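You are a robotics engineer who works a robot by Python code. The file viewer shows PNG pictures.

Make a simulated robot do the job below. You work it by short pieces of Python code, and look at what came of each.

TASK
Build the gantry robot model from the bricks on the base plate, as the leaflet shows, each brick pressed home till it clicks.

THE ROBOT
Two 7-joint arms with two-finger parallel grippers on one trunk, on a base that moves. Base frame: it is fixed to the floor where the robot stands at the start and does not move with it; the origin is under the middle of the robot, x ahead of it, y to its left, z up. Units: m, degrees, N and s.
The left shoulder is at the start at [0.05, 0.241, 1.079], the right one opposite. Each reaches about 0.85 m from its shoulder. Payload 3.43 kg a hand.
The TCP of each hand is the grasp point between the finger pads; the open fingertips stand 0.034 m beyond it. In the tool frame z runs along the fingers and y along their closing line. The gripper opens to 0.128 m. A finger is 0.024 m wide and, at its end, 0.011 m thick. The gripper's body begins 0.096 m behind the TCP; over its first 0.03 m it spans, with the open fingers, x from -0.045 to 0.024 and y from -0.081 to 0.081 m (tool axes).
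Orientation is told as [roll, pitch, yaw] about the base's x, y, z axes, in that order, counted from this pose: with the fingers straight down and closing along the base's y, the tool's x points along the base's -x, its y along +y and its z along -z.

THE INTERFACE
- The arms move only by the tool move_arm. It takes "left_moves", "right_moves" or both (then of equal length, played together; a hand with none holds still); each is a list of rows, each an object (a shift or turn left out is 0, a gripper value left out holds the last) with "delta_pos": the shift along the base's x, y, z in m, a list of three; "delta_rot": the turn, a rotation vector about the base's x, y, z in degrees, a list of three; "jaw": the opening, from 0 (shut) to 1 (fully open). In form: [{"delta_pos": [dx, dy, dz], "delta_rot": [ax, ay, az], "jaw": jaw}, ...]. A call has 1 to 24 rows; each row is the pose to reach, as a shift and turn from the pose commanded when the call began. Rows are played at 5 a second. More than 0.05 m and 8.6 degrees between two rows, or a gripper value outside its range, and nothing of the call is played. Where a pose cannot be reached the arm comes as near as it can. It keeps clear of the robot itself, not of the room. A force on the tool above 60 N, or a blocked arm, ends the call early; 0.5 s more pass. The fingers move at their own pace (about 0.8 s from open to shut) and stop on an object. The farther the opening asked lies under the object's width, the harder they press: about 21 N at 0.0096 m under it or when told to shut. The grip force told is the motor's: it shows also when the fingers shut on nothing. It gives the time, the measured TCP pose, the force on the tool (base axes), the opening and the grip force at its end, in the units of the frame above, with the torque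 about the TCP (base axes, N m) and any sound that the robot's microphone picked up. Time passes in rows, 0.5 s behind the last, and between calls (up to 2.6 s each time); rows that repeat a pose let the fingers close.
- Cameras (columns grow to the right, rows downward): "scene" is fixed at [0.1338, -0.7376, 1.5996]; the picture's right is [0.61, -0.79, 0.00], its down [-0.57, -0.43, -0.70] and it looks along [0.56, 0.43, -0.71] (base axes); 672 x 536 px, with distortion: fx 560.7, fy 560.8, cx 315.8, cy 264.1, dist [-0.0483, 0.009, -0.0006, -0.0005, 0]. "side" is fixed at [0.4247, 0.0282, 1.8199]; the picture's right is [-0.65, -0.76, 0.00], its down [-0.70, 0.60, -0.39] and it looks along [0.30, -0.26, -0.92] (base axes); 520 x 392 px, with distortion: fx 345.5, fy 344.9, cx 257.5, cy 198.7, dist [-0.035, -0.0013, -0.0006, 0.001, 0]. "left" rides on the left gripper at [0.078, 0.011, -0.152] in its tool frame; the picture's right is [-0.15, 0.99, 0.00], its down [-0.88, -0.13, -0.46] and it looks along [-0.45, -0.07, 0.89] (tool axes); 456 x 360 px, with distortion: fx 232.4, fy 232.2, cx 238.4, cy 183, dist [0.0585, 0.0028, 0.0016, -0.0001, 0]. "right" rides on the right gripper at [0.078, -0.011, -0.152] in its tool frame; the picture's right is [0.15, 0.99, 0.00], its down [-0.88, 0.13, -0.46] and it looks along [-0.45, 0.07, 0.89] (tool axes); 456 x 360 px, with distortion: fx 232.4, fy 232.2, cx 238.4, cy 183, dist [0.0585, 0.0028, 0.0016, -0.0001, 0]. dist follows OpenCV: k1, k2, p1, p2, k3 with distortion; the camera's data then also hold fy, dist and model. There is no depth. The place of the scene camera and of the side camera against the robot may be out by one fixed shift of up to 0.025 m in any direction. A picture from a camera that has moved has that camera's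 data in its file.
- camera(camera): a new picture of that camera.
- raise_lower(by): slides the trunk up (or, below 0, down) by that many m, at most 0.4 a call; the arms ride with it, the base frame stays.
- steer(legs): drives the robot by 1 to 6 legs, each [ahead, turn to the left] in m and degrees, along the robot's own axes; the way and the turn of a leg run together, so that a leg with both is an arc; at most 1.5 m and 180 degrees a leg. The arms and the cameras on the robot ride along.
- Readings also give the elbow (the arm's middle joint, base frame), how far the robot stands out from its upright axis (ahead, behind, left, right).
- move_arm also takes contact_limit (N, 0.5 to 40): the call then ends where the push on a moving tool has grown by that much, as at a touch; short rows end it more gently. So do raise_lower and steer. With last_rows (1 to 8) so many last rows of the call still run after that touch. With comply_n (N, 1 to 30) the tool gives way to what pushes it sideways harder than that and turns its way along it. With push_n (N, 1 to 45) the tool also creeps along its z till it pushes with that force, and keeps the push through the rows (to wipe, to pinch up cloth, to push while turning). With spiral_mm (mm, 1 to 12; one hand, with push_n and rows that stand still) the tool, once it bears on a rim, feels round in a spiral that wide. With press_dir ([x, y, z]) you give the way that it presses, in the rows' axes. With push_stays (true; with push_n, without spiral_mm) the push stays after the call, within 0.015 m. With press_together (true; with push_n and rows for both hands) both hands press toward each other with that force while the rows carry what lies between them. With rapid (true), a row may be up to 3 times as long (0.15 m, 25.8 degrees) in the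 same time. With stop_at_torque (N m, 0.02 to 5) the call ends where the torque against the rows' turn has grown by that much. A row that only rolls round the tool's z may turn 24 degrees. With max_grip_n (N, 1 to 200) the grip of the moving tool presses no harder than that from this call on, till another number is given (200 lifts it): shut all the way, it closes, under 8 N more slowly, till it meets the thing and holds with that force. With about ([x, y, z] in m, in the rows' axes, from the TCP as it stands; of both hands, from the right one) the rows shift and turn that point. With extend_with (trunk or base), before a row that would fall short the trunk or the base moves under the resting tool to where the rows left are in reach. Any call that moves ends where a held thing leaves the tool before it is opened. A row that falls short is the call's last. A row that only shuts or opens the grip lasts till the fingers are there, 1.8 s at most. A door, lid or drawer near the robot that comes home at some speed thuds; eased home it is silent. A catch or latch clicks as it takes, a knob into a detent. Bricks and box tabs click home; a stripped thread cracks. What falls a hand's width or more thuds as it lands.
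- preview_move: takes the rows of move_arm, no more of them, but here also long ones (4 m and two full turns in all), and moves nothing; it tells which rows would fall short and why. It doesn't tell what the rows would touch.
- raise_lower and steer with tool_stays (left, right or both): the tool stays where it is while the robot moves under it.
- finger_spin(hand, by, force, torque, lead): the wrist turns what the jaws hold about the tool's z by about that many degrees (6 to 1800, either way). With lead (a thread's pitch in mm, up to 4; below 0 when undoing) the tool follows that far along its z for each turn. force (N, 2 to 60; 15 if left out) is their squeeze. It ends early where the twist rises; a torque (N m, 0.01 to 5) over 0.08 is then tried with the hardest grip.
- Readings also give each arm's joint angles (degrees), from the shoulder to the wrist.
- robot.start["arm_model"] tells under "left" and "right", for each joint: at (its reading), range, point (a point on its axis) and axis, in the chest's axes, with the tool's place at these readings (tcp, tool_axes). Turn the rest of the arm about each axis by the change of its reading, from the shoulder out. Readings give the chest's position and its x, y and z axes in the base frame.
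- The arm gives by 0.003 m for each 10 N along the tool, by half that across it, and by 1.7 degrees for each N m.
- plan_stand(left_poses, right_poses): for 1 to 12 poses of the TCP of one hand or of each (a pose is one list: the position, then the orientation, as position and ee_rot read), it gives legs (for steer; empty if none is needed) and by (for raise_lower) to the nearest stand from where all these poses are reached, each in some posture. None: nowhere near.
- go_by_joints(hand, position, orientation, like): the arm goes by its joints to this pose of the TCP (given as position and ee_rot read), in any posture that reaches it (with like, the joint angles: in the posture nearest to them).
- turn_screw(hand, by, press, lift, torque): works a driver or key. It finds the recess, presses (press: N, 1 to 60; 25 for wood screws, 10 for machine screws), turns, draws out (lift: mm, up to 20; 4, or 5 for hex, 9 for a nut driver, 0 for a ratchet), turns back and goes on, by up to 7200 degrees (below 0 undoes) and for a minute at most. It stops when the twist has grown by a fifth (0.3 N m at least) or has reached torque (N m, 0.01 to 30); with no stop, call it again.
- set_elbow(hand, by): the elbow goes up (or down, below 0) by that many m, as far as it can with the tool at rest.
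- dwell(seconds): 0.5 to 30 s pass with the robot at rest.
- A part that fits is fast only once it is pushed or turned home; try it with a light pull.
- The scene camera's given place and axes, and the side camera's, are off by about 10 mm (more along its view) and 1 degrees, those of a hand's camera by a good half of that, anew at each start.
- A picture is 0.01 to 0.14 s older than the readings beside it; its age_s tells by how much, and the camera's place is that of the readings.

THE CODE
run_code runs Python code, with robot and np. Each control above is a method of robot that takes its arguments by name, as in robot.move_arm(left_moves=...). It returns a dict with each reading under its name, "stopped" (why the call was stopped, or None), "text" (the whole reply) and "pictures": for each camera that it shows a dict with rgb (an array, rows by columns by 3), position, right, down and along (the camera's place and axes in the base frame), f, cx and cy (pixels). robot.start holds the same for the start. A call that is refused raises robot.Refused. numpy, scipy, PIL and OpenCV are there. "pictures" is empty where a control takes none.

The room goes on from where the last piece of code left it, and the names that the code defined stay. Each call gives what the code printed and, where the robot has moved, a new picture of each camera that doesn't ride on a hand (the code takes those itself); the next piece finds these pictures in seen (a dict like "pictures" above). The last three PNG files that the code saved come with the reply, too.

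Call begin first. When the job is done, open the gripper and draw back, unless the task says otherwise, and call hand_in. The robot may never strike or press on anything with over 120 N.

Request:
begin()

```text
The code runs in /workdir/runs/start0.
clock: 0.0
left_position: [0.5039, 0.0595, 0.9594]
left_ee_rot: [0.0, 0.0, 0.0]
left_ft_force: [-0.2, 0.0, -0.7]
left_wrist_torque: [0.04, 0.01, 0.0]
left_opening: 0.1279
left_grasp_force: 0.1
left_joint angles: [103.6, 16.5, -88.6, 76.6, -78.5, 98.0, -118.8]
left_elbow: [0.3435, 0.3081, 1.1497]
right_position: [0.3047, -0.3195, 1.0272]
right_ee_rot: [-0.1, -0.1, -0.2]
right_ft_force: [0.2, 0.1, -0.2]
right_wrist_torque: [-0.01, 0.01, 0.0]
right_opening: 0.1284
right_grasp_force: 0.0
right_joint angles: [-5.2, 115.8, 32.8, 123.7, -53.8, 95.8, -135.5]
right_elbow: [0.0772, -0.517, 1.2179]
trunk travel left (down, up): [-0.25, 0.151]
robot x, y, heading: [-0.0023, -0.001, 0.1]
stands out: [0.551, 0.28, 0.371, 0.589]
chest position: [-0.0, -0.0008, 1.0795]
chest axes: [[1.0, 0.0, 0.0], [0.0, 1.0, 0.0], [0.0, 0.0, 1.0]]
at 0 s; pictures: scene, side
```

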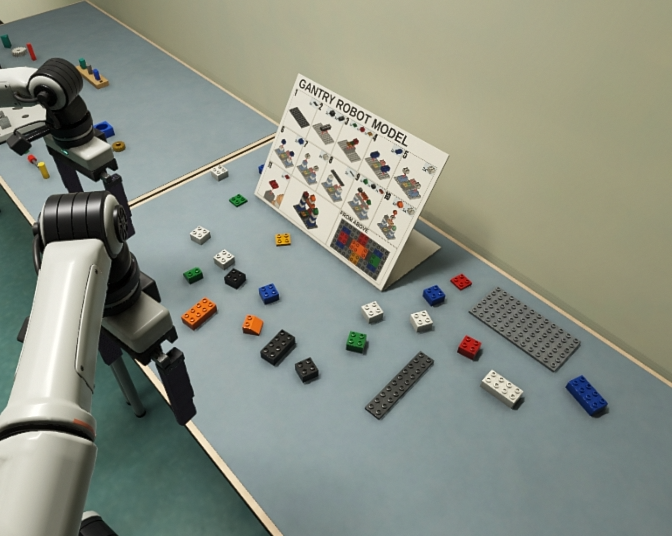

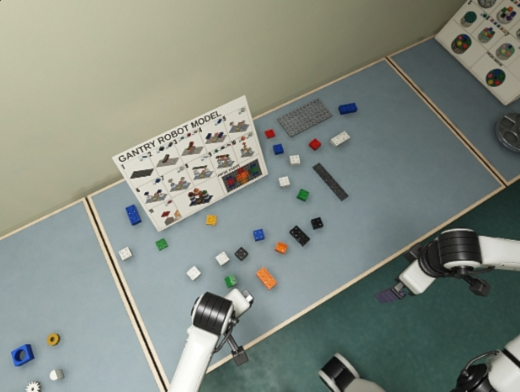

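```python
import numpy as np, cv2, json
from PIL import Image
print(robot.start.keys())
for k,v in robot.start.items():
    if k not in('pictures','text'): print(k, v)
for n,p in robot.start['pictures'].items():
    print(n,{k:v for k,v in p.items() if k!='rgb'})
def save(img,name,s=1,crop=None):
    if crop is not None:
        x0,y0,x1,y1=crop; img=img[y0:y1,x0:x1]
    if s!=1: img=cv2.resize(img,None,fx=s,fy=s,interpolation=cv2.INTER_CUBIC)
    Image.fromarray(img).save(name)
save(robot.start['pictures']['scene']['rgb'],'a.png',4,(240,60,470,300))
r=robot.camera(camera='left'); print(r.keys()); save(r['pictures']['left']['rgb'],'l.png',2)
print({k:v for k,v in r['pictures']['left'].items() if k!='rgb'})
r=robot.camera(camera='right'); save(r['pictures']['right']['rgb'],'r.png',2)
```

```text
dict_keys(['stopped', 'text', 'clock', 'left_position', 'left_ee_rot', 'left_ft_force', 'left_wrist_torque', 'left_opening', 'left_grasp_force', 'left_joint angles', 'left_elbow', 'right_position', 'right_ee_rot', 'right_ft_force', 'right_wrist_torque', 'right_opening', 'right_grasp_force', 'right_joint angles', 'right_elbow', 'trunk travel left (down, up)', 'robot x, y, heading', 'stands out', 'chest position', 'chest axes', 'pictures', 'arm_model'])
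stopped None
clock 0.0
left_position [0.5039, 0.0595, 0.9594]
left_ee_rot [0.0, 0.0, 0.0]
left_ft_force [-0.2, 0.0, -0.7]
left_wrist_torque [0.04, 0.01, 0.0]
left_opening 0.1279
left_grasp_force 0.1
left_joint angles [103.6, 16.5, -88.6, 76.6, -78.5, 98.0, -118.8]
left_elbow [0.3435, 0.3081, 1.1497]
right_position [0.3047, -0.3195, 1.0272]
right_ee_rot [-0.1, -0.1, -0.2]
right_ft_force [0.2, 0.1, -0.2]
right_wrist_torque [-0.01, 0.01, 0.0]
right_opening 0.1284
right_grasp_force 0.0
right_joint angles [-5.2, 115.8, 32.8, 123.7, -53.8, 95.8, -135.5]
right_elbow [0.0772, -0.517, 1.2179]
trunk travel left (down, up) [-0.25, 0.151]
robot x, y, heading [-0.0023, -0.001, 0.1]
stands out [0.551, 0.28, 0.371, 0.589]
chest position [-0.0, -0.0008, 1.0795]
chest axes [[1.0, 0.0, 0.0], [0.0, 1.0, 0.0], [0.0, 0.0, 1.0]]
arm_model {'left': {'at': [103.55, 16.48, -88.6, 76.62, -78.47, 98.04, -118.83], 'range': [[-66.0, 170.0], [-23.0, 147.0], [-147.0, 147.0], [2.0, 144.0], [-164.0, 164.0], [-115.0, 115.0], [-172.0, 172.0]], 'point': [[0.05, 0.1768, 0.0], [0.05, 0.2412, 0.0], [0.1367, 0.2675, 0.0209], [0.3444, 0.3099, 0.0715], [0.4072, 0.2366, 0.0888], [0.5048, 0.0598, 0.1173], [0.5047, 0.0598, 0.0623]], 'axis': [[0.0, -1.0, 0.0], [-0.2343, 0.0, 0.9722], [-0.9322, -0.2836, -0.2247], [0.241, -0.0235, -0.9702], [-0.4783, 0.867, -0.1397], [0.8756, 0.483, -0.0002], [0.0002, -0.0001, 1.0]], 'slides': [False, False, False, False, False, False, False], 'tcp': [0.5047, 0.0598, -0.1187], 'tool_axes': [[-1.0, -0.0008, 0.0002], [-0.0008, 1.0, 0.0001], [-0.0002, 0.0001, -1.0]]}, 'right': {'at': [-5.22, 115.76, 32.85, 123.73, -53.81, 95.75, -135.49], 'range': [[-66.0, 170.0], [-23.0, 147.0], [-147.0, 147.0], [2.0, 144.0], [-164.0, 164.0], [-115.0, 115.0], [-172.0, 172.0]], 'point': [[0.05, -0.1767,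 0.0], [0.05, -0.2411, 0.0], [0.0537, -0.3249, 0.0403], [0.0799, -0.5156, 0.1424], [0.1586, -0.4611, 0.1638], [0.3036, -0.3191, 0.1843], [0.3036, -0.3191, 0.1293]], 'axis': [[0.0, -1.0, 0.0], [-0.9959, 0.0, 0.0909], [0.0395, -0.9006, 0.4329], [-0.4714, 0.3652, 0.8028], [0.7108, 0.6962, 0.1007], [-0.6997, 0.7144, -0.0004], [0.0006, 0.0, -1.0]], 'slides': [False, False, False, False, False, False, False], 'tcp': [0.3037, -0.3191, -0.0517], 'tool_axes': [[-1.0, 0.0019, -0.0006], [0.0019, 1.0, 0.0], [0.0006, 0.0, -1.0]]}}
scene {'position': array([ 0.1338, -0.7376,  1.5996]), 'right': array([ 0.6071, -0.7946,  0.    ]), 'down': array([-0.5657, -0.4321, -0.7023]), 'along': array([ 0.5581,  0.4264, -0.7118]), 'f': 560.7, 'cx': 315.8, 'cy': 264.1, 'fy': 560.8, 'dist': array([-0.0483,  0.009 , -0.0006, -0.0005,  0.    ]), 'model': 'radial', 'age_s': 0.078}
right {'position': array([ 0.2264, -0.3296,  1.1796]), 'right': array([-1.444e-01,  9.895e-01,  5.000e-04]), 'down': array([0.8799, 0.1282, 0.4575]), 'along': array([ 0.4526,  0.0665, -0.8892]), 'f': 232.4, 'cx': 238.4, 'cy': 183.0, 'fy': 232.2, 'dist': array([ 0.0585,  0.0028,  0.0016, -0.0001,  0.    ]), 'model': 'radial', 'age_s': 0.04}
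left {'position': array([0.4255, 0.0712, 1.1121]), 'right': array([ 1.447e-01,  9.894e-01, -8.000e-04]), 'down': array([ 0.8809, -0.1285,  0.4555]), 'along': array([ 0.4506, -0.0666, -0.8902]), 'f': 232.4, 'cx': 238.4, 'cy': 183.0, 'fy': 232.2, 'dist': array([ 0.0585,  0.0028,  0.0016, -0.0001,  0.    ]), 'model': 'radial', 'age_s': 0.054}
side {'position': array([0.4247, 0.0282, 1.8199]), 'right': array([-0.6537, -0.7567,  0.    ]), 'down': array([-0.6955,  0.6009, -0.3939]), 'along': array([ 0.2981, -0.2575, -0.9191]), 'f': 345.5, 'cx': 257.5, 'cy': 198.7, 'fy': 344.9, 'dist': array([-0.035 , -0.0013, -0.0006,  0.001 ,  0.    ]), 'model': 'radial', 'age_s': 0.048}
dict_keys(['stopped', 'text', 'taken', 'pictures'])
{'position': array([0.4255, 0.0712, 1.1121]), 'right': array([ 1.447e-01,  9.894e-01, -8.000e-04]), 'down': array([ 0.8809, -0.1285,  0.4555]), 'along': array([ 0.4506, -0.0666, -0.8902]), 'f': 232.4, 'cx': 238.4, 'cy': 183.0, 'fy': 232.2, 'dist': array([ 0.0585,  0.0028,  0.0016, -0.0001,  0.    ]), 'model': 'radial', 'age_s': 0.054}
at 0 s; pictures: a.png, l.png, r.png
```

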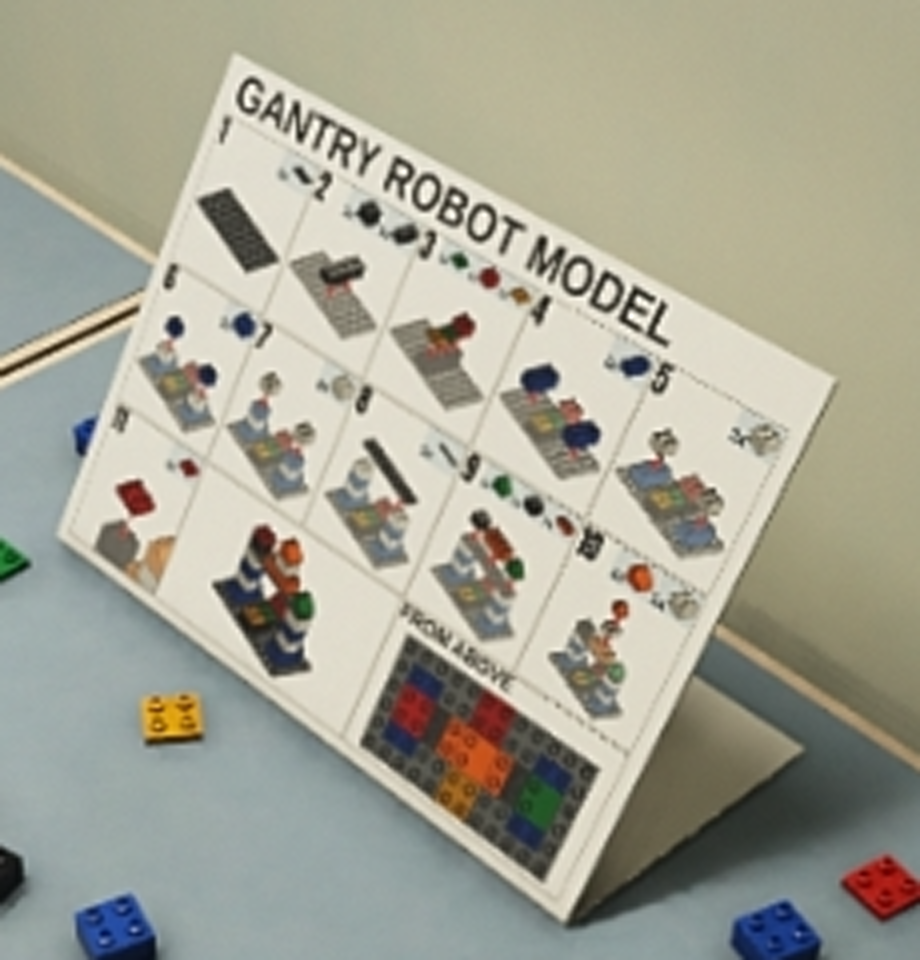

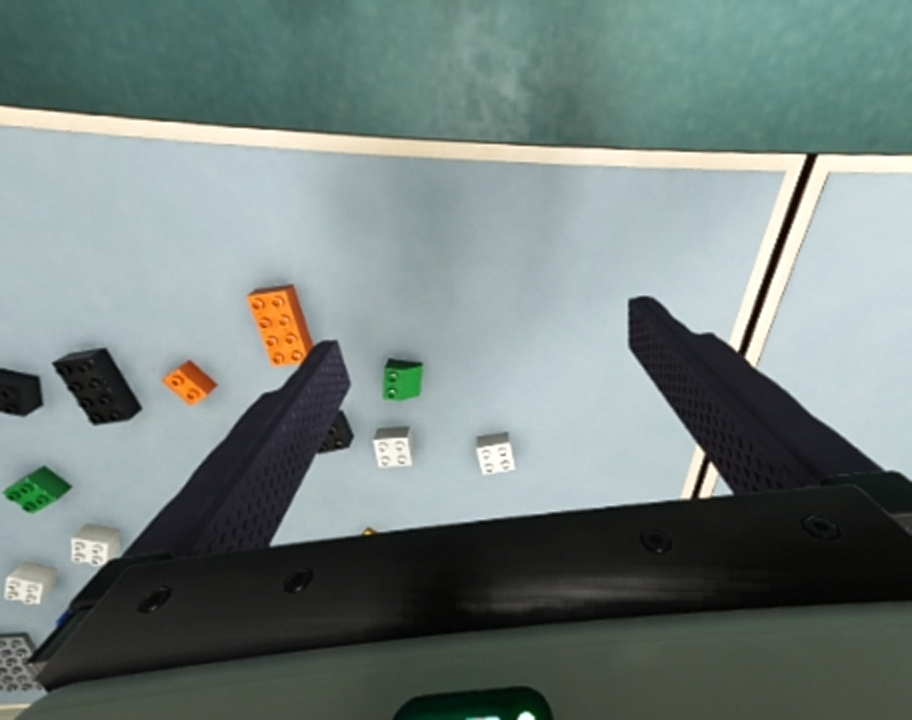

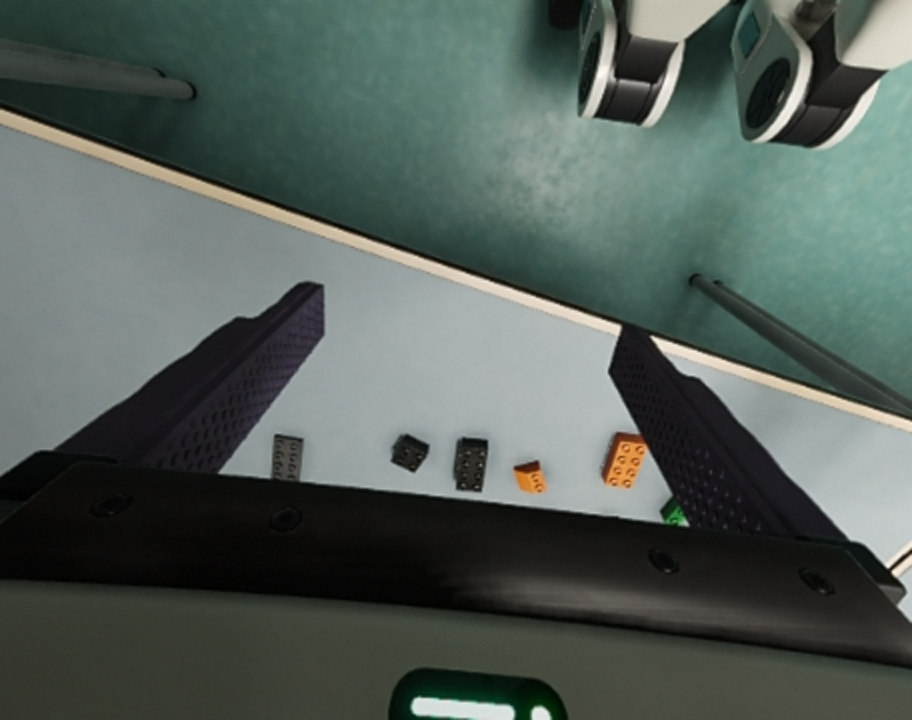

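```python
from scipy.spatial.transform import Rotation as Rot
np.set_printoptions(precision=4,suppress=True,linewidth=150)
def KD(p):
    return np.array([[p['f'],0,p['cx']],[0,p['fy'],p['cy']],[0,0,1.]]),np.array(p['dist'],float)
def camR(p):
    R=np.array([p['right'],p['down'],p['along']],float).T
    u,s,vt=np.linalg.svd(R); return u@vt
def ray(p,uv):
    K,D=KD(p); uv=np.array(uv,float).reshape(-1,1,2)
    n=cv2.undistortPointsIter(uv,K,D,None,None,(3,50,1e-9)).reshape(-1,2)
    d=np.c_[n,np.ones(len(n))]@camR(p).T
    return d/np.linalg.norm(d,axis=1,keepdims=True)
def onz(p,uv,z):
    d=ray(p,uv); o=np.array(p['position']); t=(z-o[2])/d[:,2]
    return o+d*t[:,None]
def proj(p,X):
    K,D=KD(p); X=np.array(X,float).reshape(-1,3)
    Xc=(X-np.array(p['position']))@camR(p)
    x=Xc[:,0]/Xc[:,2]; y=Xc[:,1]/Xc[:,2]; r2=x*x+y*y
    k=1+D[0]*r2+D[1]*r2*r2+D[4]*r2**3
    xd=x*k+2*D[2]*x*y+D[3]*(r2+2*x*x); yd=y*k+D[2]*(r2+2*y*y)+2*D[3]*x*y
    return np.c_[K[0,0]*xd+K[0,2],K[1,1]*yd+K[1,2]]
def tri(obs):
    A=np.zeros((3,3));b=np.zeros(3)
    for p,uv in obs:
        d=ray(p,uv)[0];M=np.eye(3)-np.outer(d,d);A+=M;b+=M@np.array(p['position'])
    X=np.linalg.solve(A,b)
    return X,[np.round(proj(p,X)[0]-uv,1) for p,uv in obs]
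P0=robot.start['pictures']; sc,sd=P0['scene'],P0['side']
for n,a,b in [('lf TL',(298.5,73.5),(113,154)),('lf TR',(449,154.5),(246,95)),('lf BL',(254.5,194.5),(160,231)),('lf BR',(382,291),(268,174)),
  ('yellow',(283,239),(211,220)),('red plate',(460.5,281),(270,133)),('orange24',(199,311),(266,277)),('blue24',(587,393),(347,108)),
  ('pl1',(498,287),(278,117)),('pl2',(580,341),(319,98)),('pl3',(557,371),(332,116)),('pl4',(470,311),(291,137))]:
    print(n,*tri([(sc,a),(sd,b)]))
print(tri([(P0['left'],(139,162)),(P0['right'],(313,231))]))
print(tri([(P0['left'],(139,162)),(sc,(199,311))]))
```

```text
lf TL [1.0482 0.0116 1.0085] [array([-0.7,  0.6]), array([-0.1, -0.7])]
lf TR [ 0.9748 -0.4008  0.9993] [array([-2.9,  2.4]), array([-0.2, -2.3])]
lf BL [0.9002 0.0415 0.742 ] [array([-1.5,  1. ]), array([-0.3, -1.3])]
lf BR [ 0.8321 -0.3717  0.7279] [array([-2.2,  1.5]), array([-0.3, -1.5])]
yellow [ 0.8247 -0.1106  0.7341] [array([-2. ,  1.3]), array([-0.3, -1.6])]
red plate [ 0.9545 -0.4905  0.7314] [array([-1.9,  1.4]), array([-0.2, -1.3])]
orange24 [ 0.5579 -0.1209  0.7454] [array([-0.7,  0.3]), array([-0.1, -0.5])]
blue24 [ 0.8482 -0.7989  0.7269] [array([-2.9,  1.9]), array([-0.1, -1.6])]
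pl1 [ 0.9882 -0.5617  0.7312] [array([-1.6,  1.2]), array([-0.1, -1.1])]
pl2 [ 0.9529 -0.7485  0.7295] [array([-2.7,  1.8]), array([-0.1, -1.6])]
pl3 [ 0.8666 -0.7364  0.7164] [array([-4.1,  2.7]), array([-0.1, -2.4])]
pl4 [ 0.8943 -0.5421  0.726 ] [array([-2.8,  2. ]), array([-0.2, -1.8])]
(array([ 0.5437, -0.1109,  0.7524]), [array([ 0.2, -1.1]), array([-0.3,  0.7])])
(array([ 0.555 , -0.1192,  0.7414]), [array([0.2, 3.3]), array([-2. ,  2.1])])
at 0 s; pictures: none, as the robot has not moved
```

```python
R0=np.diag([-1.,1,-1])
def Rof(rpy): return Rot.from_euler('xyz',rpy,degrees=True).as_matrix()@R0
def rpyof(R): return Rot.from_matrix(R@R0.T).as_euler('xyz',degrees=True)
ST=dict(robot.start)
def upd(r):
    for k,v in r.items():
        if k not in('pictures',): ST[k]=v
    return r
def pose(h): return np.array(ST[h+'_position'],float),Rof(ST[h+'_ee_rot'])
print(onz(sc,[(283,536),(195,425),(135,355)],0.73))
print(onz(sd,[(505,187),(300,313),(215,365),(388,58),(90,197),(505,187)],0.73))
print(robot.plan_stand(right_poses=[[0.93,-0.65,0.78,0,0,-10],[0.93,-0.65,0.95,0,0,-10]]))
print(robot.preview_move(left_moves=[dict(delta_pos=[0.3,-0.1,-0.02],delta_rot=[0,-35,0])])['text'])
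save(sd['rgb'],'a.png',2)
save(sc['rgb'],'b.png',2)
```

```text
[[ 0.3351 -0.5226  0.73  ]
 [ 0.384  -0.2871  0.73  ]
 [ 0.4167 -0.0919  0.73  ]]
[[ 0.2389 -0.9699  0.73  ]
 [ 0.4099 -0.1283  0.73  ]
 [ 0.4646  0.1551  0.73  ]
 [ 0.9076 -1.1142  0.73  ]
 [ 1.1633  0.1591  0.73  ]
 [ 0.2389 -0.9699  0.73  ]]
{'stopped': None, 'text': 'legs: None\nby: None', 'legs': None, 'by': None, 'pictures': {}}
left hand would fall short: row 1 (row 1: the arm is stretched; short by 0.125 m and 14.0 degrees; no clear posture reaches the last pose from here; it does with the base 0.2 m ahead and 0.0 to the left; with extend_with the robot looks for a place from which the rows are in reach)
at 0 s; pictures: scene, side, a.png, b.png
```

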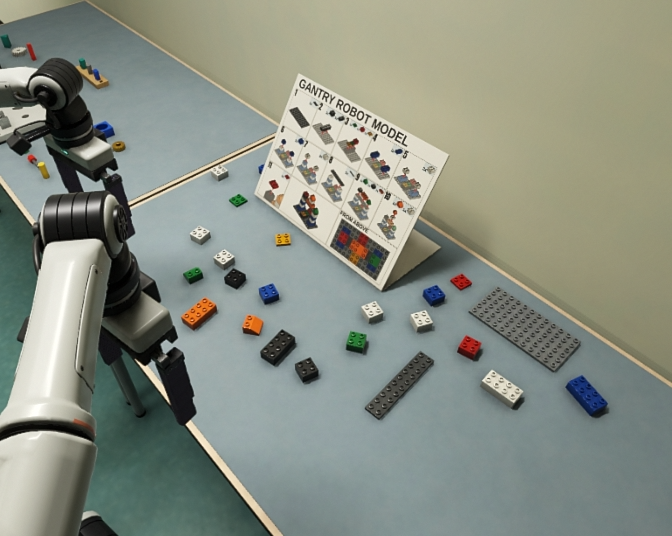

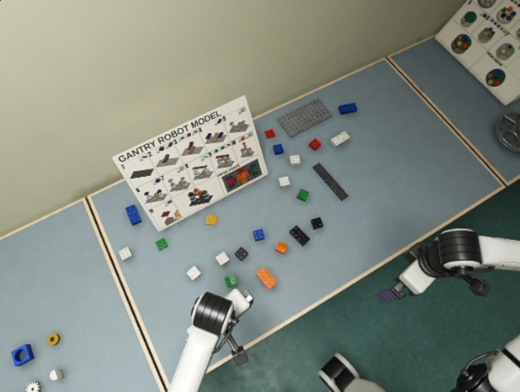

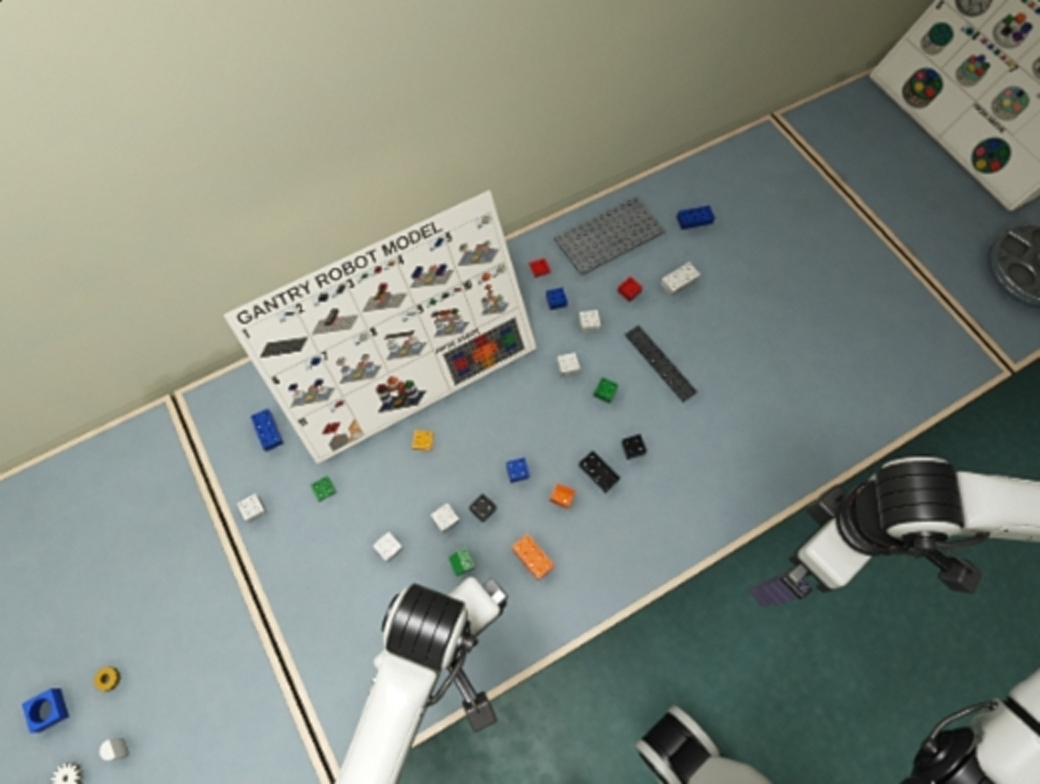

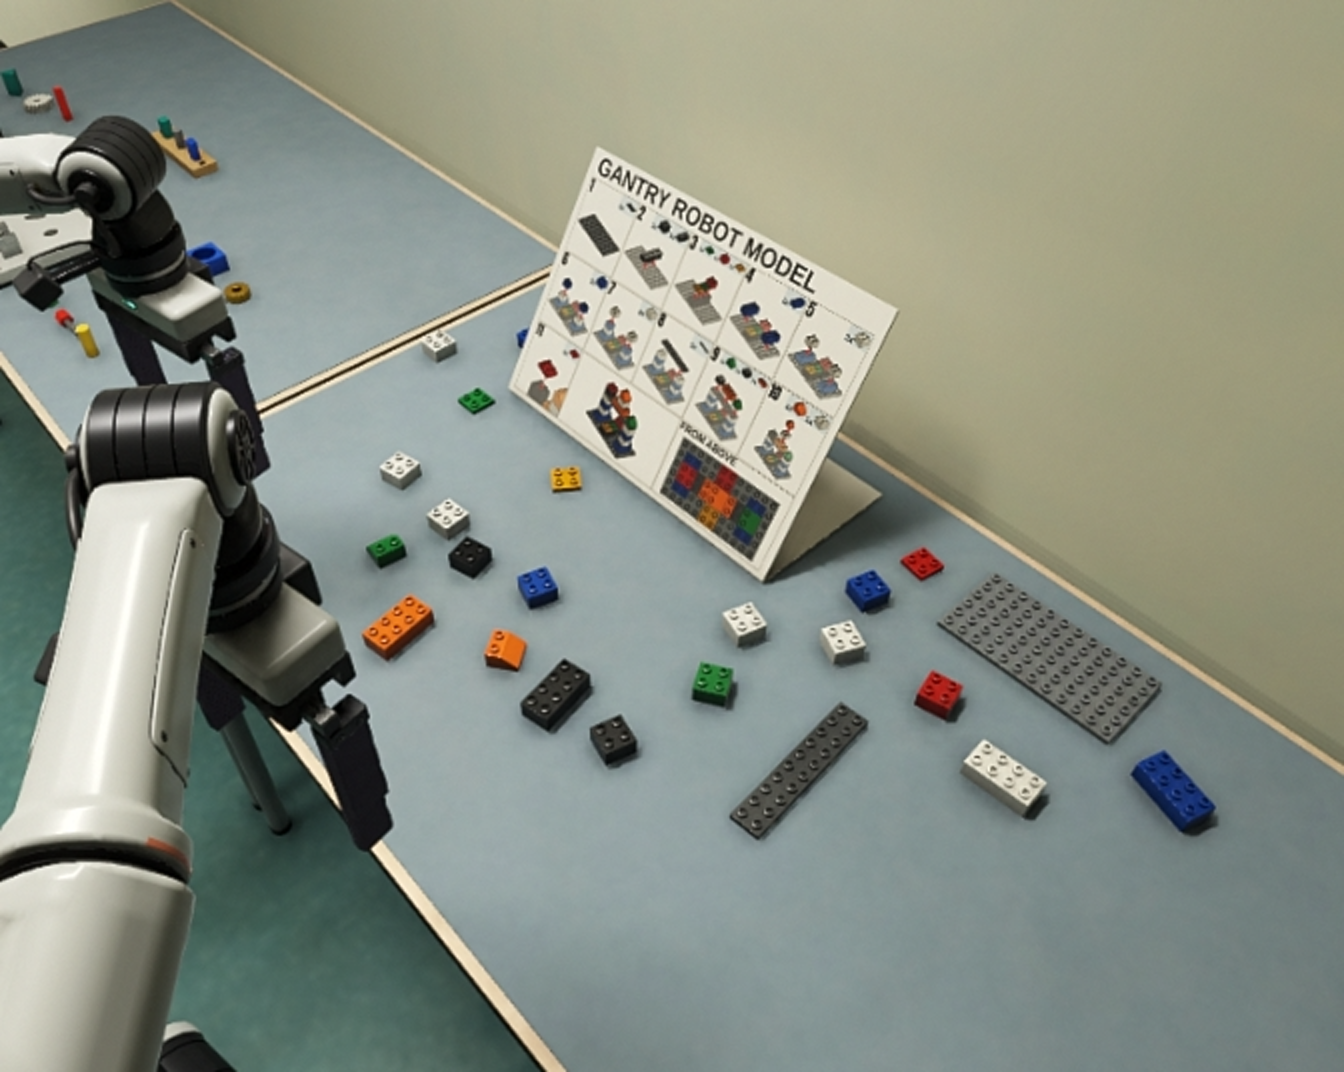

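```python
for P in [[0.93,-0.65,0.77,0,0,-10],[0.93,-0.65,0.77,0,-20,-10],[0.93,-0.65,0.77,0,-40,-10],[0.85,-0.65,0.77,0,0,-10],[0.8,-0.65,0.77,0,0,-10],[0.7,-0.65,0.77,0,0,-10],[0.6,-0.65,0.77,0,0,-10],[0.83,-0.11,0.77,0,0,-10],[0.97,0.16,0.77,0,0,-10],[0.75,-0.2,0.77,0,0,-10]]:
    a=robot.plan_stand(right_poses=[P]); b=robot.plan_stand(left_poses=[P])
    print(P,'R',a['legs'],a['by'],'L',b['legs'],b['by'])
print(tri([(P0['right'],(315,30)),(sd,(338,372))]))
print(tri([(P0['right'],(315,30)),(sc,(90,520))]))
print(tri([(P0['right'],(348,139)),(sc,(140,413))]))
print(onz(P0['right'],[(348,139),(95,46)],0))
```

```text
[0.93, -0.65, 0.77, 0, 0, -10] R None None L None None
[0.93, -0.65, 0.77, 0, -20, -10] R [[0.0, -63.4], [0.3354, 0.0], [0.0, 123.4]] -0.2 L [[0.0, -68.2], [0.4039, 0.0], [0.0, -21.8]] -0.2
[0.93, -0.65, 0.77, 0, -40, -10] R [[0.0, -56.3], [0.2704, 0.0], [0.0, 86.3]] -0.1 L [[0.0, -63.4], [0.3354, 0.0], [0.0, -26.6]] -0.2
[0.85, -0.65, 0.77, 0, 0, -10] R [[0.0, -63.4], [0.3354, 0.0], [0.0, 123.4]] -0.2 L [[0.0, -68.2], [0.4039, 0.0], [0.0, -21.8]] -0.2
[0.8, -0.65, 0.77, 0, 0, -10] R [[0.0, -81.9], [0.5303, 0.0], [0.0, 141.9]] 0.0 L [[0.0, -68.2], [0.4039, 0.0], [0.0, -21.8]] -0.2
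[0.7, -0.65, 0.77, 0, 0, -10] R [[0.0, -56.3], [0.2704, 0.0], [0.0, 71.3]] 0.0 L [[0.0, -80.5], [0.4562, 0.0], [0.0, 20.5]] 0.0
[0.6, -0.65, 0.77, 0, 0, -10] R [[0.0, -45.0], [0.2121, 0.0], [0.0, 45.0]] 0.0 L [[0.0, -74.1], [0.546, 0.0], [0.0, 59.1]] 0.0
[0.83, -0.11, 0.77, 0, 0, -10] R [[0.0, 18.4], [0.2372, 0.0], [0.0, -3.4]] 0.0 L [[0.15, 0.0], [0.0, -60.0]] 0.0
[0.97, 0.16, 0.77, 0, 0, -10] R [[0.0, 18.4], [0.2372, 0.0], [0.0, 71.6]] -0.2 L [[0.0, 18.4], [0.2372, 0.0], [0.0, -108.4]] -0.2
[0.75, -0.2, 0.77, 0, 0, -10] R [[0.225, 0.0]] 0.0 L [[0.0, -45.0], [0.3182, 0.0], [0.0, 30.0]] 0.0
(array([ 0.1408, -0.1345,  0.4009]), [array([-3.3,  7.9]), array([3.2, 4.6])])
(array([ 0.1639, -0.1912,  0.5935]), [array([-7.5,  8.4]), array([-11.3,   2.4])])
(array([ 0.5418,  0.361 , -0.1601]), [array([-0.8,  2. ]), array([-2.7,  2.4])])
[[ 0.4935  0.2788  0.    ]
 [ 0.2652 -0.939   0.    ]]
at 0 s; pictures: scene, side
```

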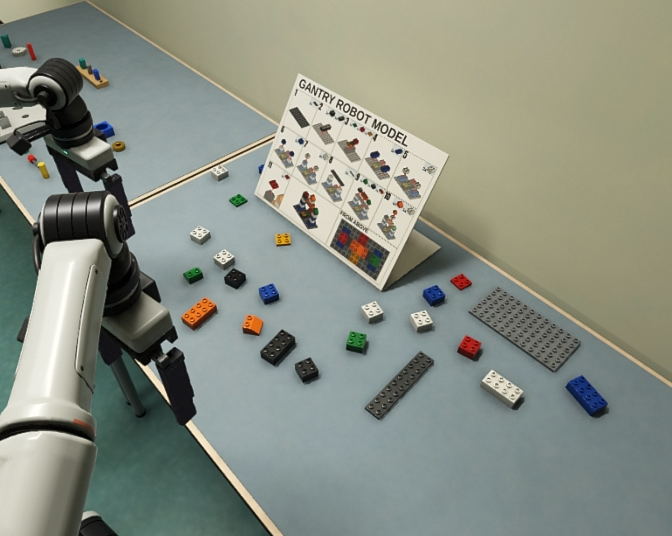

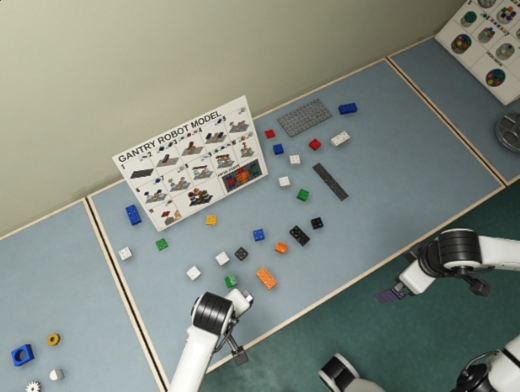

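```python
def brief(r,h=None):
    s=f"t={r.get('clock')} stop={r.get('stopped')} "
    for hh in ([h] if h else ['left','right']):
        s+=f"\n {hh}: p={r[hh+'_position']} rpy={r[hh+'_ee_rot']} F={r[hh+'_ft_force']} T={r[hh+'_wrist_torque']} op={r[hh+'_opening']} g={r[hh+'_grasp_force']} q={r[hh+'_joint angles']} el={r[hh+'_elbow']}"
    print(s)
r=upd(robot.steer(legs=[[0,-11.3],[0.18,0]]))
print(r['text'])
```

```text
clock: 2.5
left_position: [0.6803, -0.0774, 0.9598]
left_ee_rot: [0.0, -0.1, -11.5]
left_ft_force: [-0.6, -0.7, 0.5]
left_wrist_torque: [0.02, 0.01, -0.02]
left_opening: 0.1279
left_grasp_force: 0.1
left_joint angles: [103.5, 16.5, -88.6, 76.7, -78.5, 98.1, -118.8]
left_elbow: [0.574, 0.2002, 1.1481]
right_position: [0.4082, -0.4094, 1.0266]
right_ee_rot: [0.1, 0.0, -11.5]
right_ft_force: [0.4, -0.9, 0.8]
right_wrist_torque: [0.01, 0.01, 0.0]
right_opening: 0.1284
right_grasp_force: 0.0
right_joint angles: [-5.3, 115.8, 32.8, 123.7, -53.8, 95.7, -135.5]
right_elbow: [0.1505, -0.5547, 1.2215]
trunk travel left (down, up): [-0.25, 0.151]
robot x, y, heading: [0.177, -0.0359, -11.5]
stands out: [0.551, 0.28, 0.371, 0.589]
chest position: [0.1741, -0.0351, 1.0782]
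chest axes: [[0.9799, -0.1995, -0.0003], [0.1995, 0.9799, 0.0], [0.0003, -0.0001, 1.0]]
at 2 s; pictures: scene, side
```

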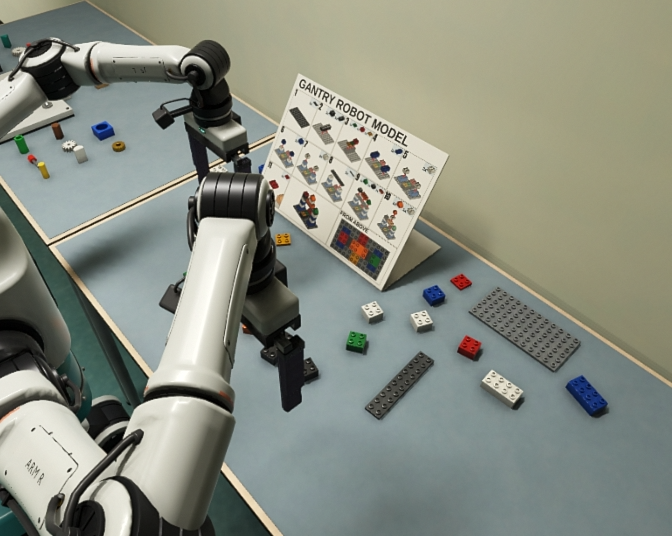

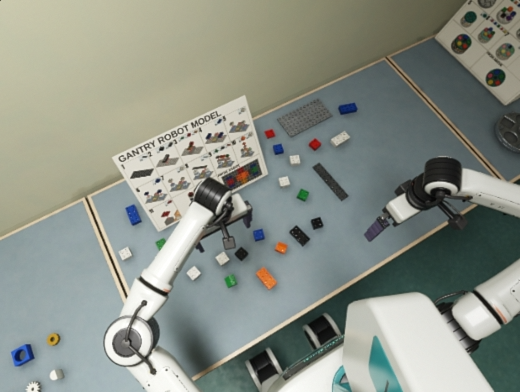

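```python
def rows_to(p0,Ra,p1,Rb,step=0.04,astep=7.5,jaw=None,minrows=1):
    dp=np.array(p1,float)-p0; rv=Rot.from_matrix(Rb@Ra.T).as_rotvec(degrees=True)
    n=int(max(minrows,np.ceil(np.linalg.norm(dp)/step),np.ceil(np.linalg.norm(rv)/astep)))
    rows=[]
    for i in range(1,n+1):
        d=dict(delta_pos=(dp*i/n).tolist(),delta_rot=(rv*i/n).tolist())
        if jaw is not None: d['jaw']=float(jaw)
        rows.append(d)
    return rows
CMD={h:pose(h) for h in('left','right')}
def sync(h=None):
    for hh in([h] if h else['left','right']): CMD[hh]=pose(hh)
def prev(h,p,R):
    p0,Ra=pose(h); rows=rows_to(p0,Ra,p,R,0.06,10)[-24:]
    return robot.preview_move(**{h+'_moves':rows})['text']
def goto(h,p=None,R=None,jaw=None,step=0.04,astep=7.5,minrows=1,hold=0,check=True,**kw):
    p0,Ra=pose(h)
    if p is None:p=p0
    if R is None:R=Ra
    if np.shape(R)==(3,): R=Rof(R)
    rows=rows_to(p0,Ra,p,R,step,astep,jaw,minrows)
    if len(rows)+hold>24:
        k=20; pm=p0+np.array(rows[k-1]['delta_pos']); Rm=Rot.from_rotvec(rows[k-1]['delta_rot'],degrees=True).as_matrix()@Ra
        r=goto(h,pm,Rm,jaw,step*1.02,astep*1.02,1,0,check,**kw)
        if r['stopped']: return r
        return goto(h,p,R,jaw,step,astep,1,hold,check,**kw)
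    if check:
        t=robot.preview_move(**{h+'_moves':rows})['text']
        if 'short' in t and 'would fall short' in t: raise RuntimeError(t)
    rows+= [rows[-1]]*hold
    r=upd(robot.move_arm(**{h+'_moves':rows},**kw))
    if r['stopped']: print('STOPPED',r['stopped'])
    return r
def cam(h):
    return robot.camera(camera=h)['pictures'][h]
HE={}
for h in('left','right'):
    p=P0[h]; pt=np.array(robot.start[h+'_position']);Rt=Rof(robot.start[h+'_ee_rot'])
    HE[h]=(Rt.T@(p['position']-pt),Rt.T@camR(p)); print(HE[h])
LF_TL,LF_TR,LF_BL,LF_BR=map(np.array,([1.048,0.012,1.005],[0.975,-0.401,1.0],[0.900,0.042,0.735],[0.830,-0.372,0.733]))
lu=(LF_TR+LF_BR-LF_TL-LF_BL);lu/=np.linalg.norm(lu); lv=(LF_BL+LF_BR-LF_TL-LF_TR);lv-=lu*(lu@lv);lv/=np.linalg.norm(lv); ln=np.cross(lv,lu); lc=(LF_TL+LF_TR+LF_BL+LF_BR)/4
print(lu,lv,ln,lc)
R=Rof([0,-40,-10]); 
cpos=lc+ln*0.27+lu*(-0.06)
pt=cpos-R@HE['left'][0]; print(pt,(pt+R[:,2]*0.034-lc)@ln)
print(prev('left',pt,R))
```

```text
(array([ 0.0784,  0.0117, -0.1527]), array([[-0.1447, -0.8809, -0.4506],
       [ 0.9895, -0.1285, -0.0666],
       [ 0.0008, -0.4555,  0.8902]]))
(array([ 0.078 , -0.0106, -0.1525]), array([[ 0.1479, -0.8803, -0.4508],
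       [ 0.989 ,  0.1305,  0.0696],
       [-0.0025, -0.4562,  0.8899]]))
[-0.1704 -0.9853 -0.0083] [-0.4778  0.09   -0.8738] [-0.8618  0.1449  0.4861] [ 0.9383 -0.1798  0.8682]
[ 0.8696 -0.1205  0.9334] 0.06770050384335688
every row is in reach
at 2 s; pictures: scene, side
```

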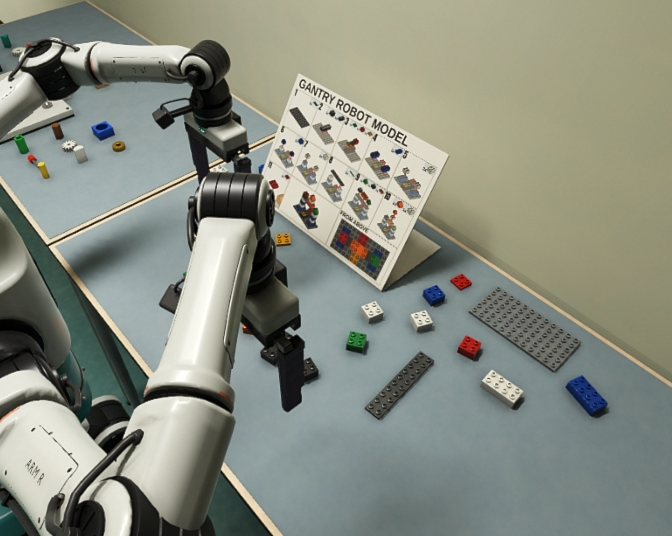

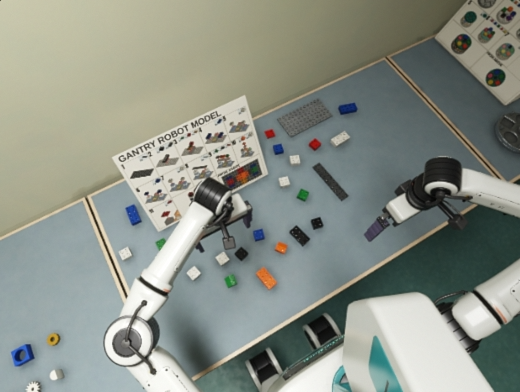

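```python
pt=pt+np.array([0,0,0.02])
r=goto('left',pt,R); brief(r,'left')
p=cam('left'); LV=[p]
save(p['rgb'][::-1,::-1].copy(),'l.png',3)
```

```text
t=4.2 stop=None 
 left: p=[0.869, -0.12, 0.9549] rpy=[-0.2, -39.6, -9.8] F=[-0.2, -0.8, 0.0] T=[-0.03, 0.01, -0.01] op=0.1279 g=0.1 q=[100.8, 11.1, -97.4, 65.3, -112.3, 68.2, -118.1] el=[0.5758, 0.1729, 1.1347]
at 4 s; pictures: scene, side, l.png
```

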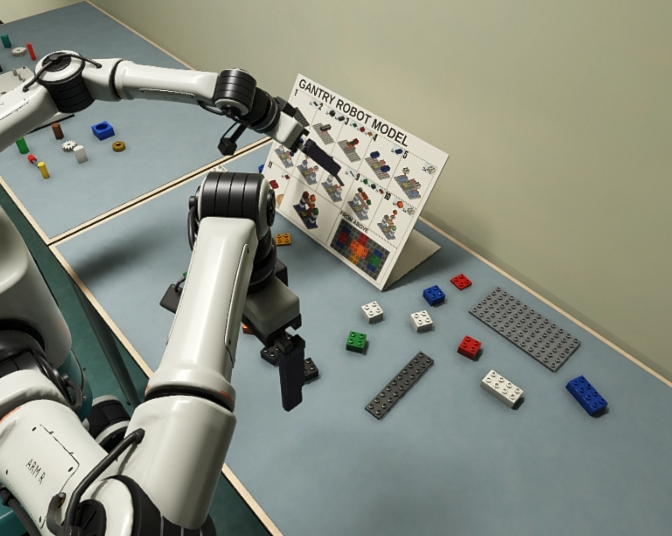

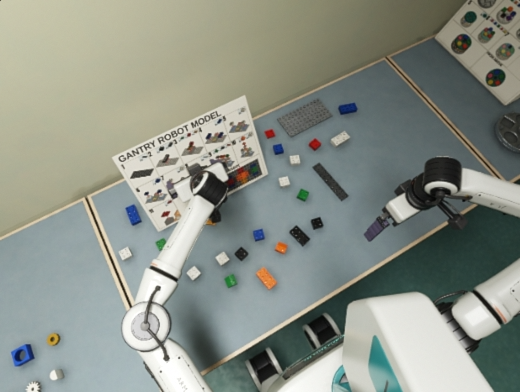

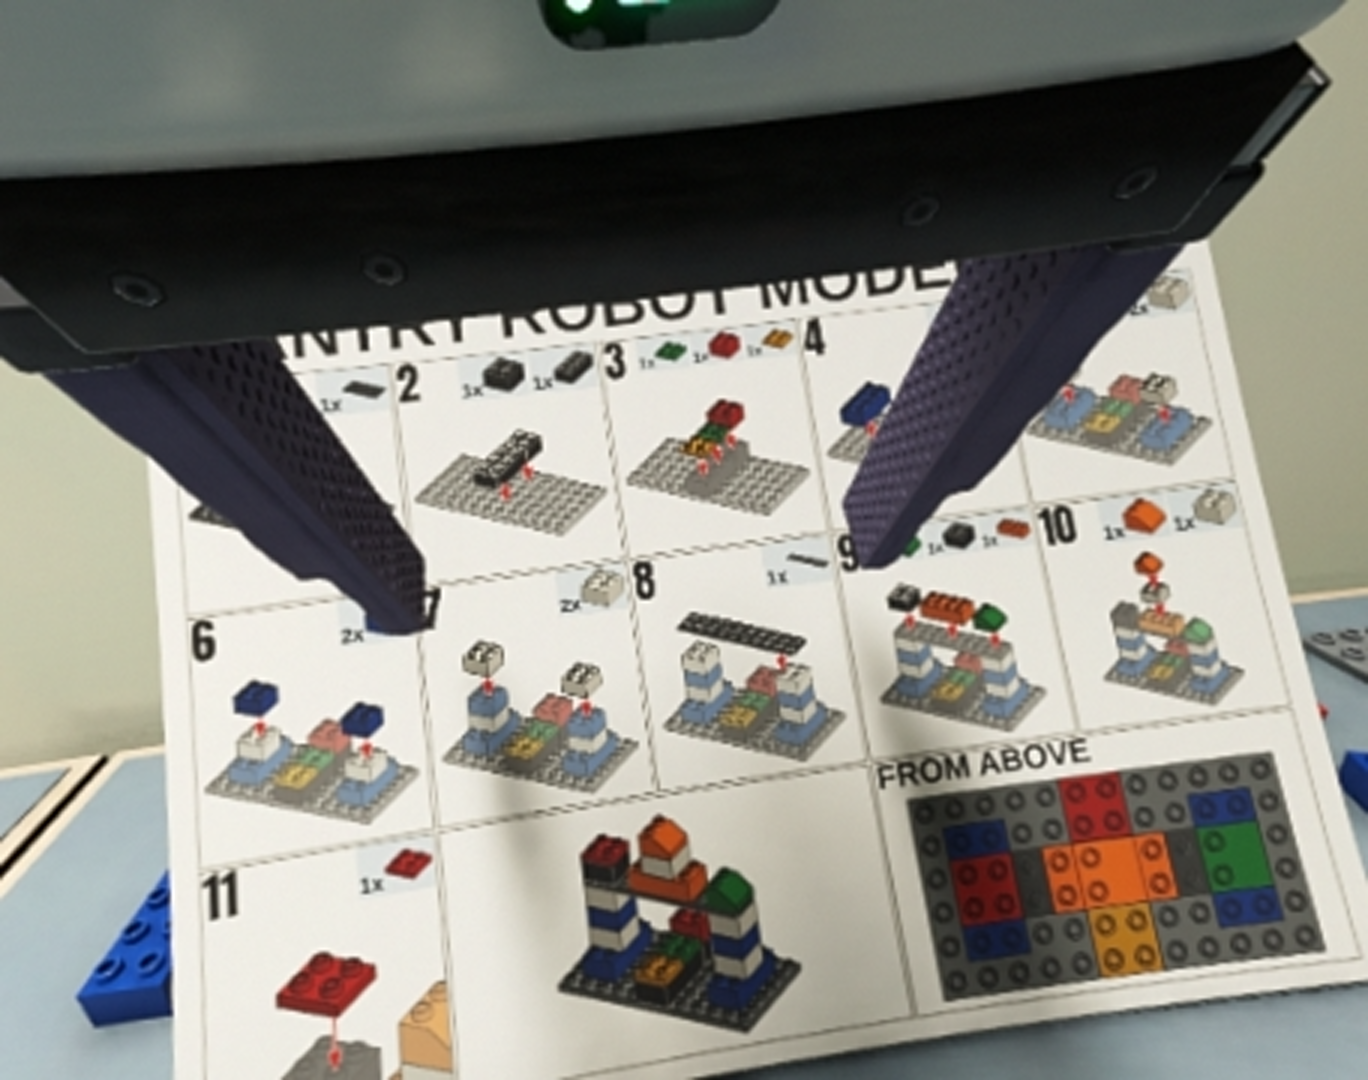

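```python
def rect(p,u0,u1,v0,v1,s=4000):
    us=np.arange(u0,u1,1/s);vs=np.arange(v0,v1,1/s);U,V=np.meshgrid(us,vs)
    X=lc+U[...,None]*lu+V[...,None]*lv
    uv=proj(p,X.reshape(-1,3)).reshape(len(vs),len(us),2).astype(np.float32)
    return cv2.remap(p['rgb'],uv[...,0],uv[...,1],cv2.INTER_CUBIC)
def lview(h,u,v,d,rpy):
    R=Rof(rpy); tip=lc+lu*u+lv*v+ln*d
    return tip-R[:,2]*0.034,R
pt,R=lview('left',-0.075,-0.125,0.04,[0,-45,-10]); print(pt,prev('left',pt,R))
r=goto('left',pt,R,contact_limit=5); brief(r,'left')
p=cam('left'); LV.append(p)
save(rect(p,-0.22,0.08,-0.16,0.06,4500),'l.png')
```

```text
[ 0.9526 -0.1071  1.0216] every row is in reach
t=9.0 stop=None 
 left: p=[0.9542, -0.1088, 1.0193] rpy=[0.1, -45.4, -10.3] F=[0.2, -0.8, 0.4] T=[-0.03, 0.03, -0.02] op=0.1279 g=0.2 q=[102.1, 1.8, -94.1, 35.9, -108.3, 61.4, -138.8] el=[0.5687, 0.1189, 1.1407]
at 9 s; pictures: scene, side, l.png
```

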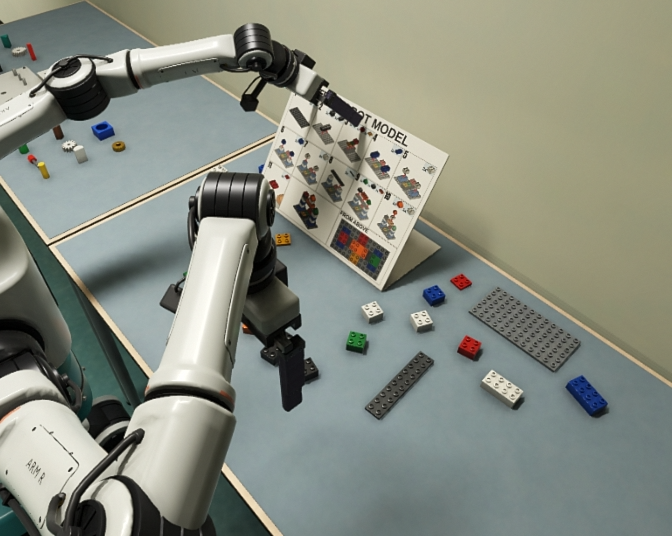

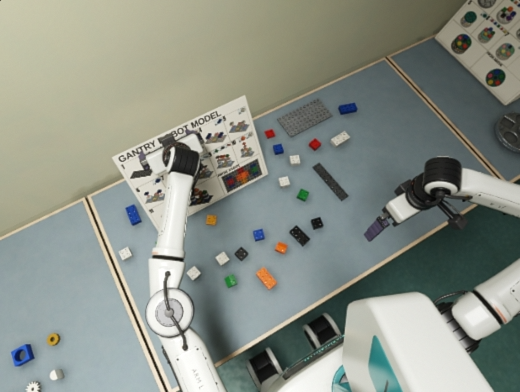

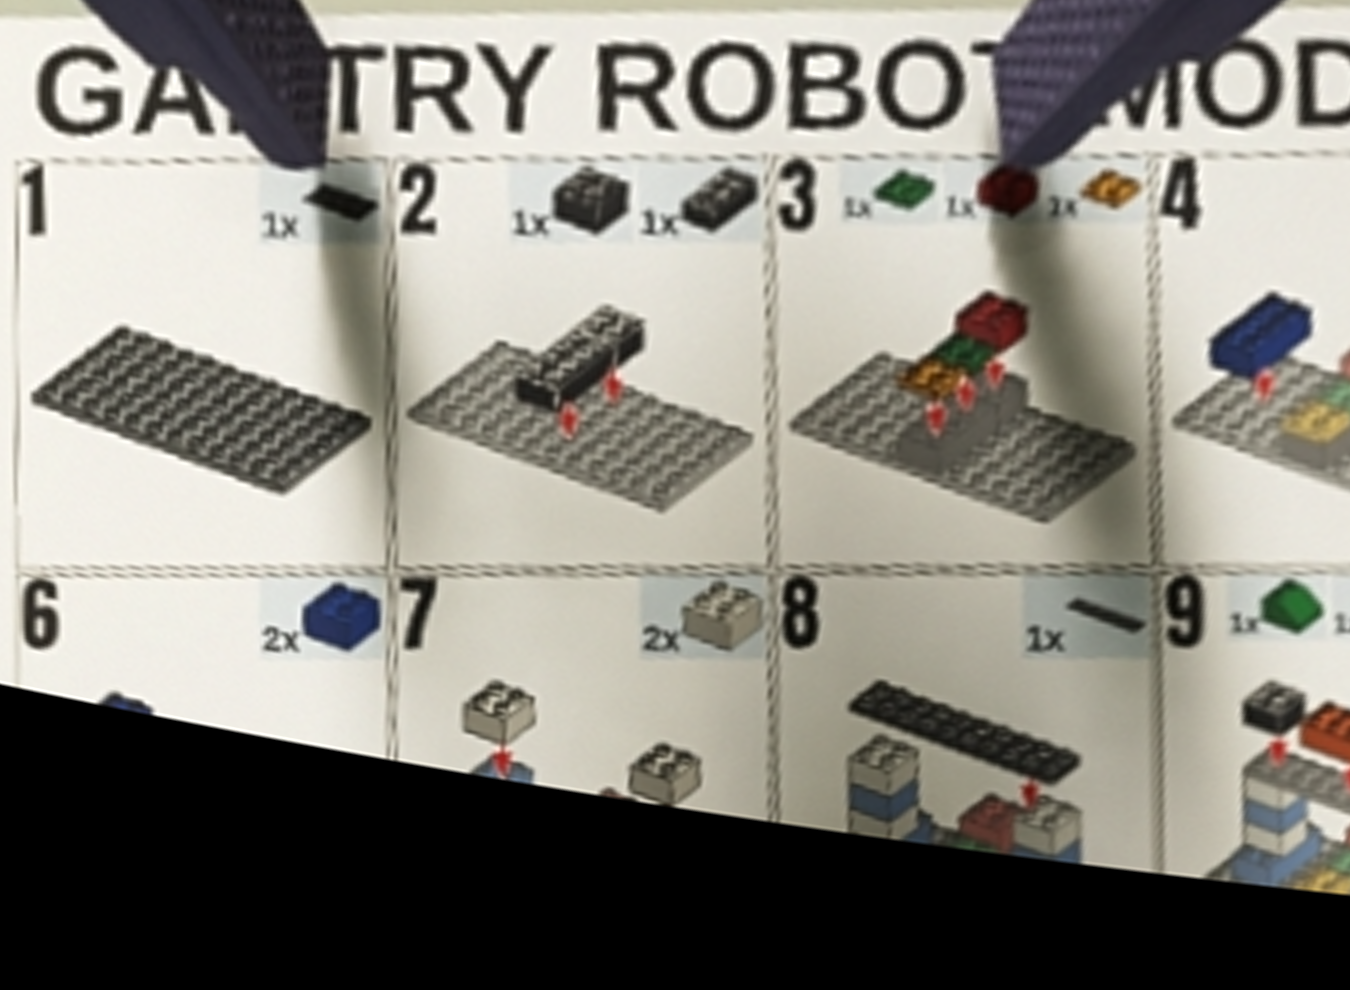

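```python
pt,R=lview('left',0.09,-0.07,0.05,[0,-45,-18]); print(pt,prev('left',pt,R))
r=goto('left',pt,R,contact_limit=5); brief(r,'left')
p=cam('left'); LV.append(p)
save(rect(p,-0.04,0.23,-0.15,0.09,5000),'l1.png')
pt,R=lview('left',0.07,0.02,0.04,[0,-40,-15]); print(pt,prev('left',pt,R))
r=goto('left',pt,R,contact_limit=5); brief(r,'left')
p=cam('left'); LV.append(p)
save(rect(p,-0.06,0.22,-0.05,0.16,5000),'l2.png')
pt,R=lview('left',-0.08,0.02,0.04,[0,-40,-10]); print(pt,prev('left',pt,R))
r=goto('left',pt,R,contact_limit=5); brief(r,'left')
p=cam('left'); LV.append(p)
save(rect(p,-0.22,0.06,-0.05,0.16,5000),'l3.png')
```

```text
[ 0.8904 -0.2601  0.977 ] left hand would fall short: row 3 (row 3: the arm would meet the robot's body; short by 0.027 m and 1.0 degrees; no clear posture reaches the last pose from here; it does with the base 0.1 m ahead and 0.0 to the left; it does with the tool turned by [-9.0, -29.0, 0.0] degrees about the base axes; with extend_with the robot looks for a place from which the rows are in reach)
Traceback (most recent call last):
  File "code9", line 3, in <module>
    r=goto('left',pt,R,contact_limit=5); brief(r,'left')
  File "code6", line 30, in goto
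    if 'short' in t and 'would fall short' in t: raise RuntimeError(t)
                                                 ^^^^^^^^^^^^^^^^^^^^^
RuntimeError: left hand would fall short: row 5 (row 5: the arm would meet the robot's body; short by 0.024 m and 1.0 degrees; no clear posture reaches the last pose from here; it does with the base 0.1 m ahead and 0.0 to the left; it does with the tool turned by [-9.0, -29.0, 0.0] degrees about the base axes; with extend_with the robot looks for a place from which the rows are in reach)
at 9 s; pictures: scene, side
```

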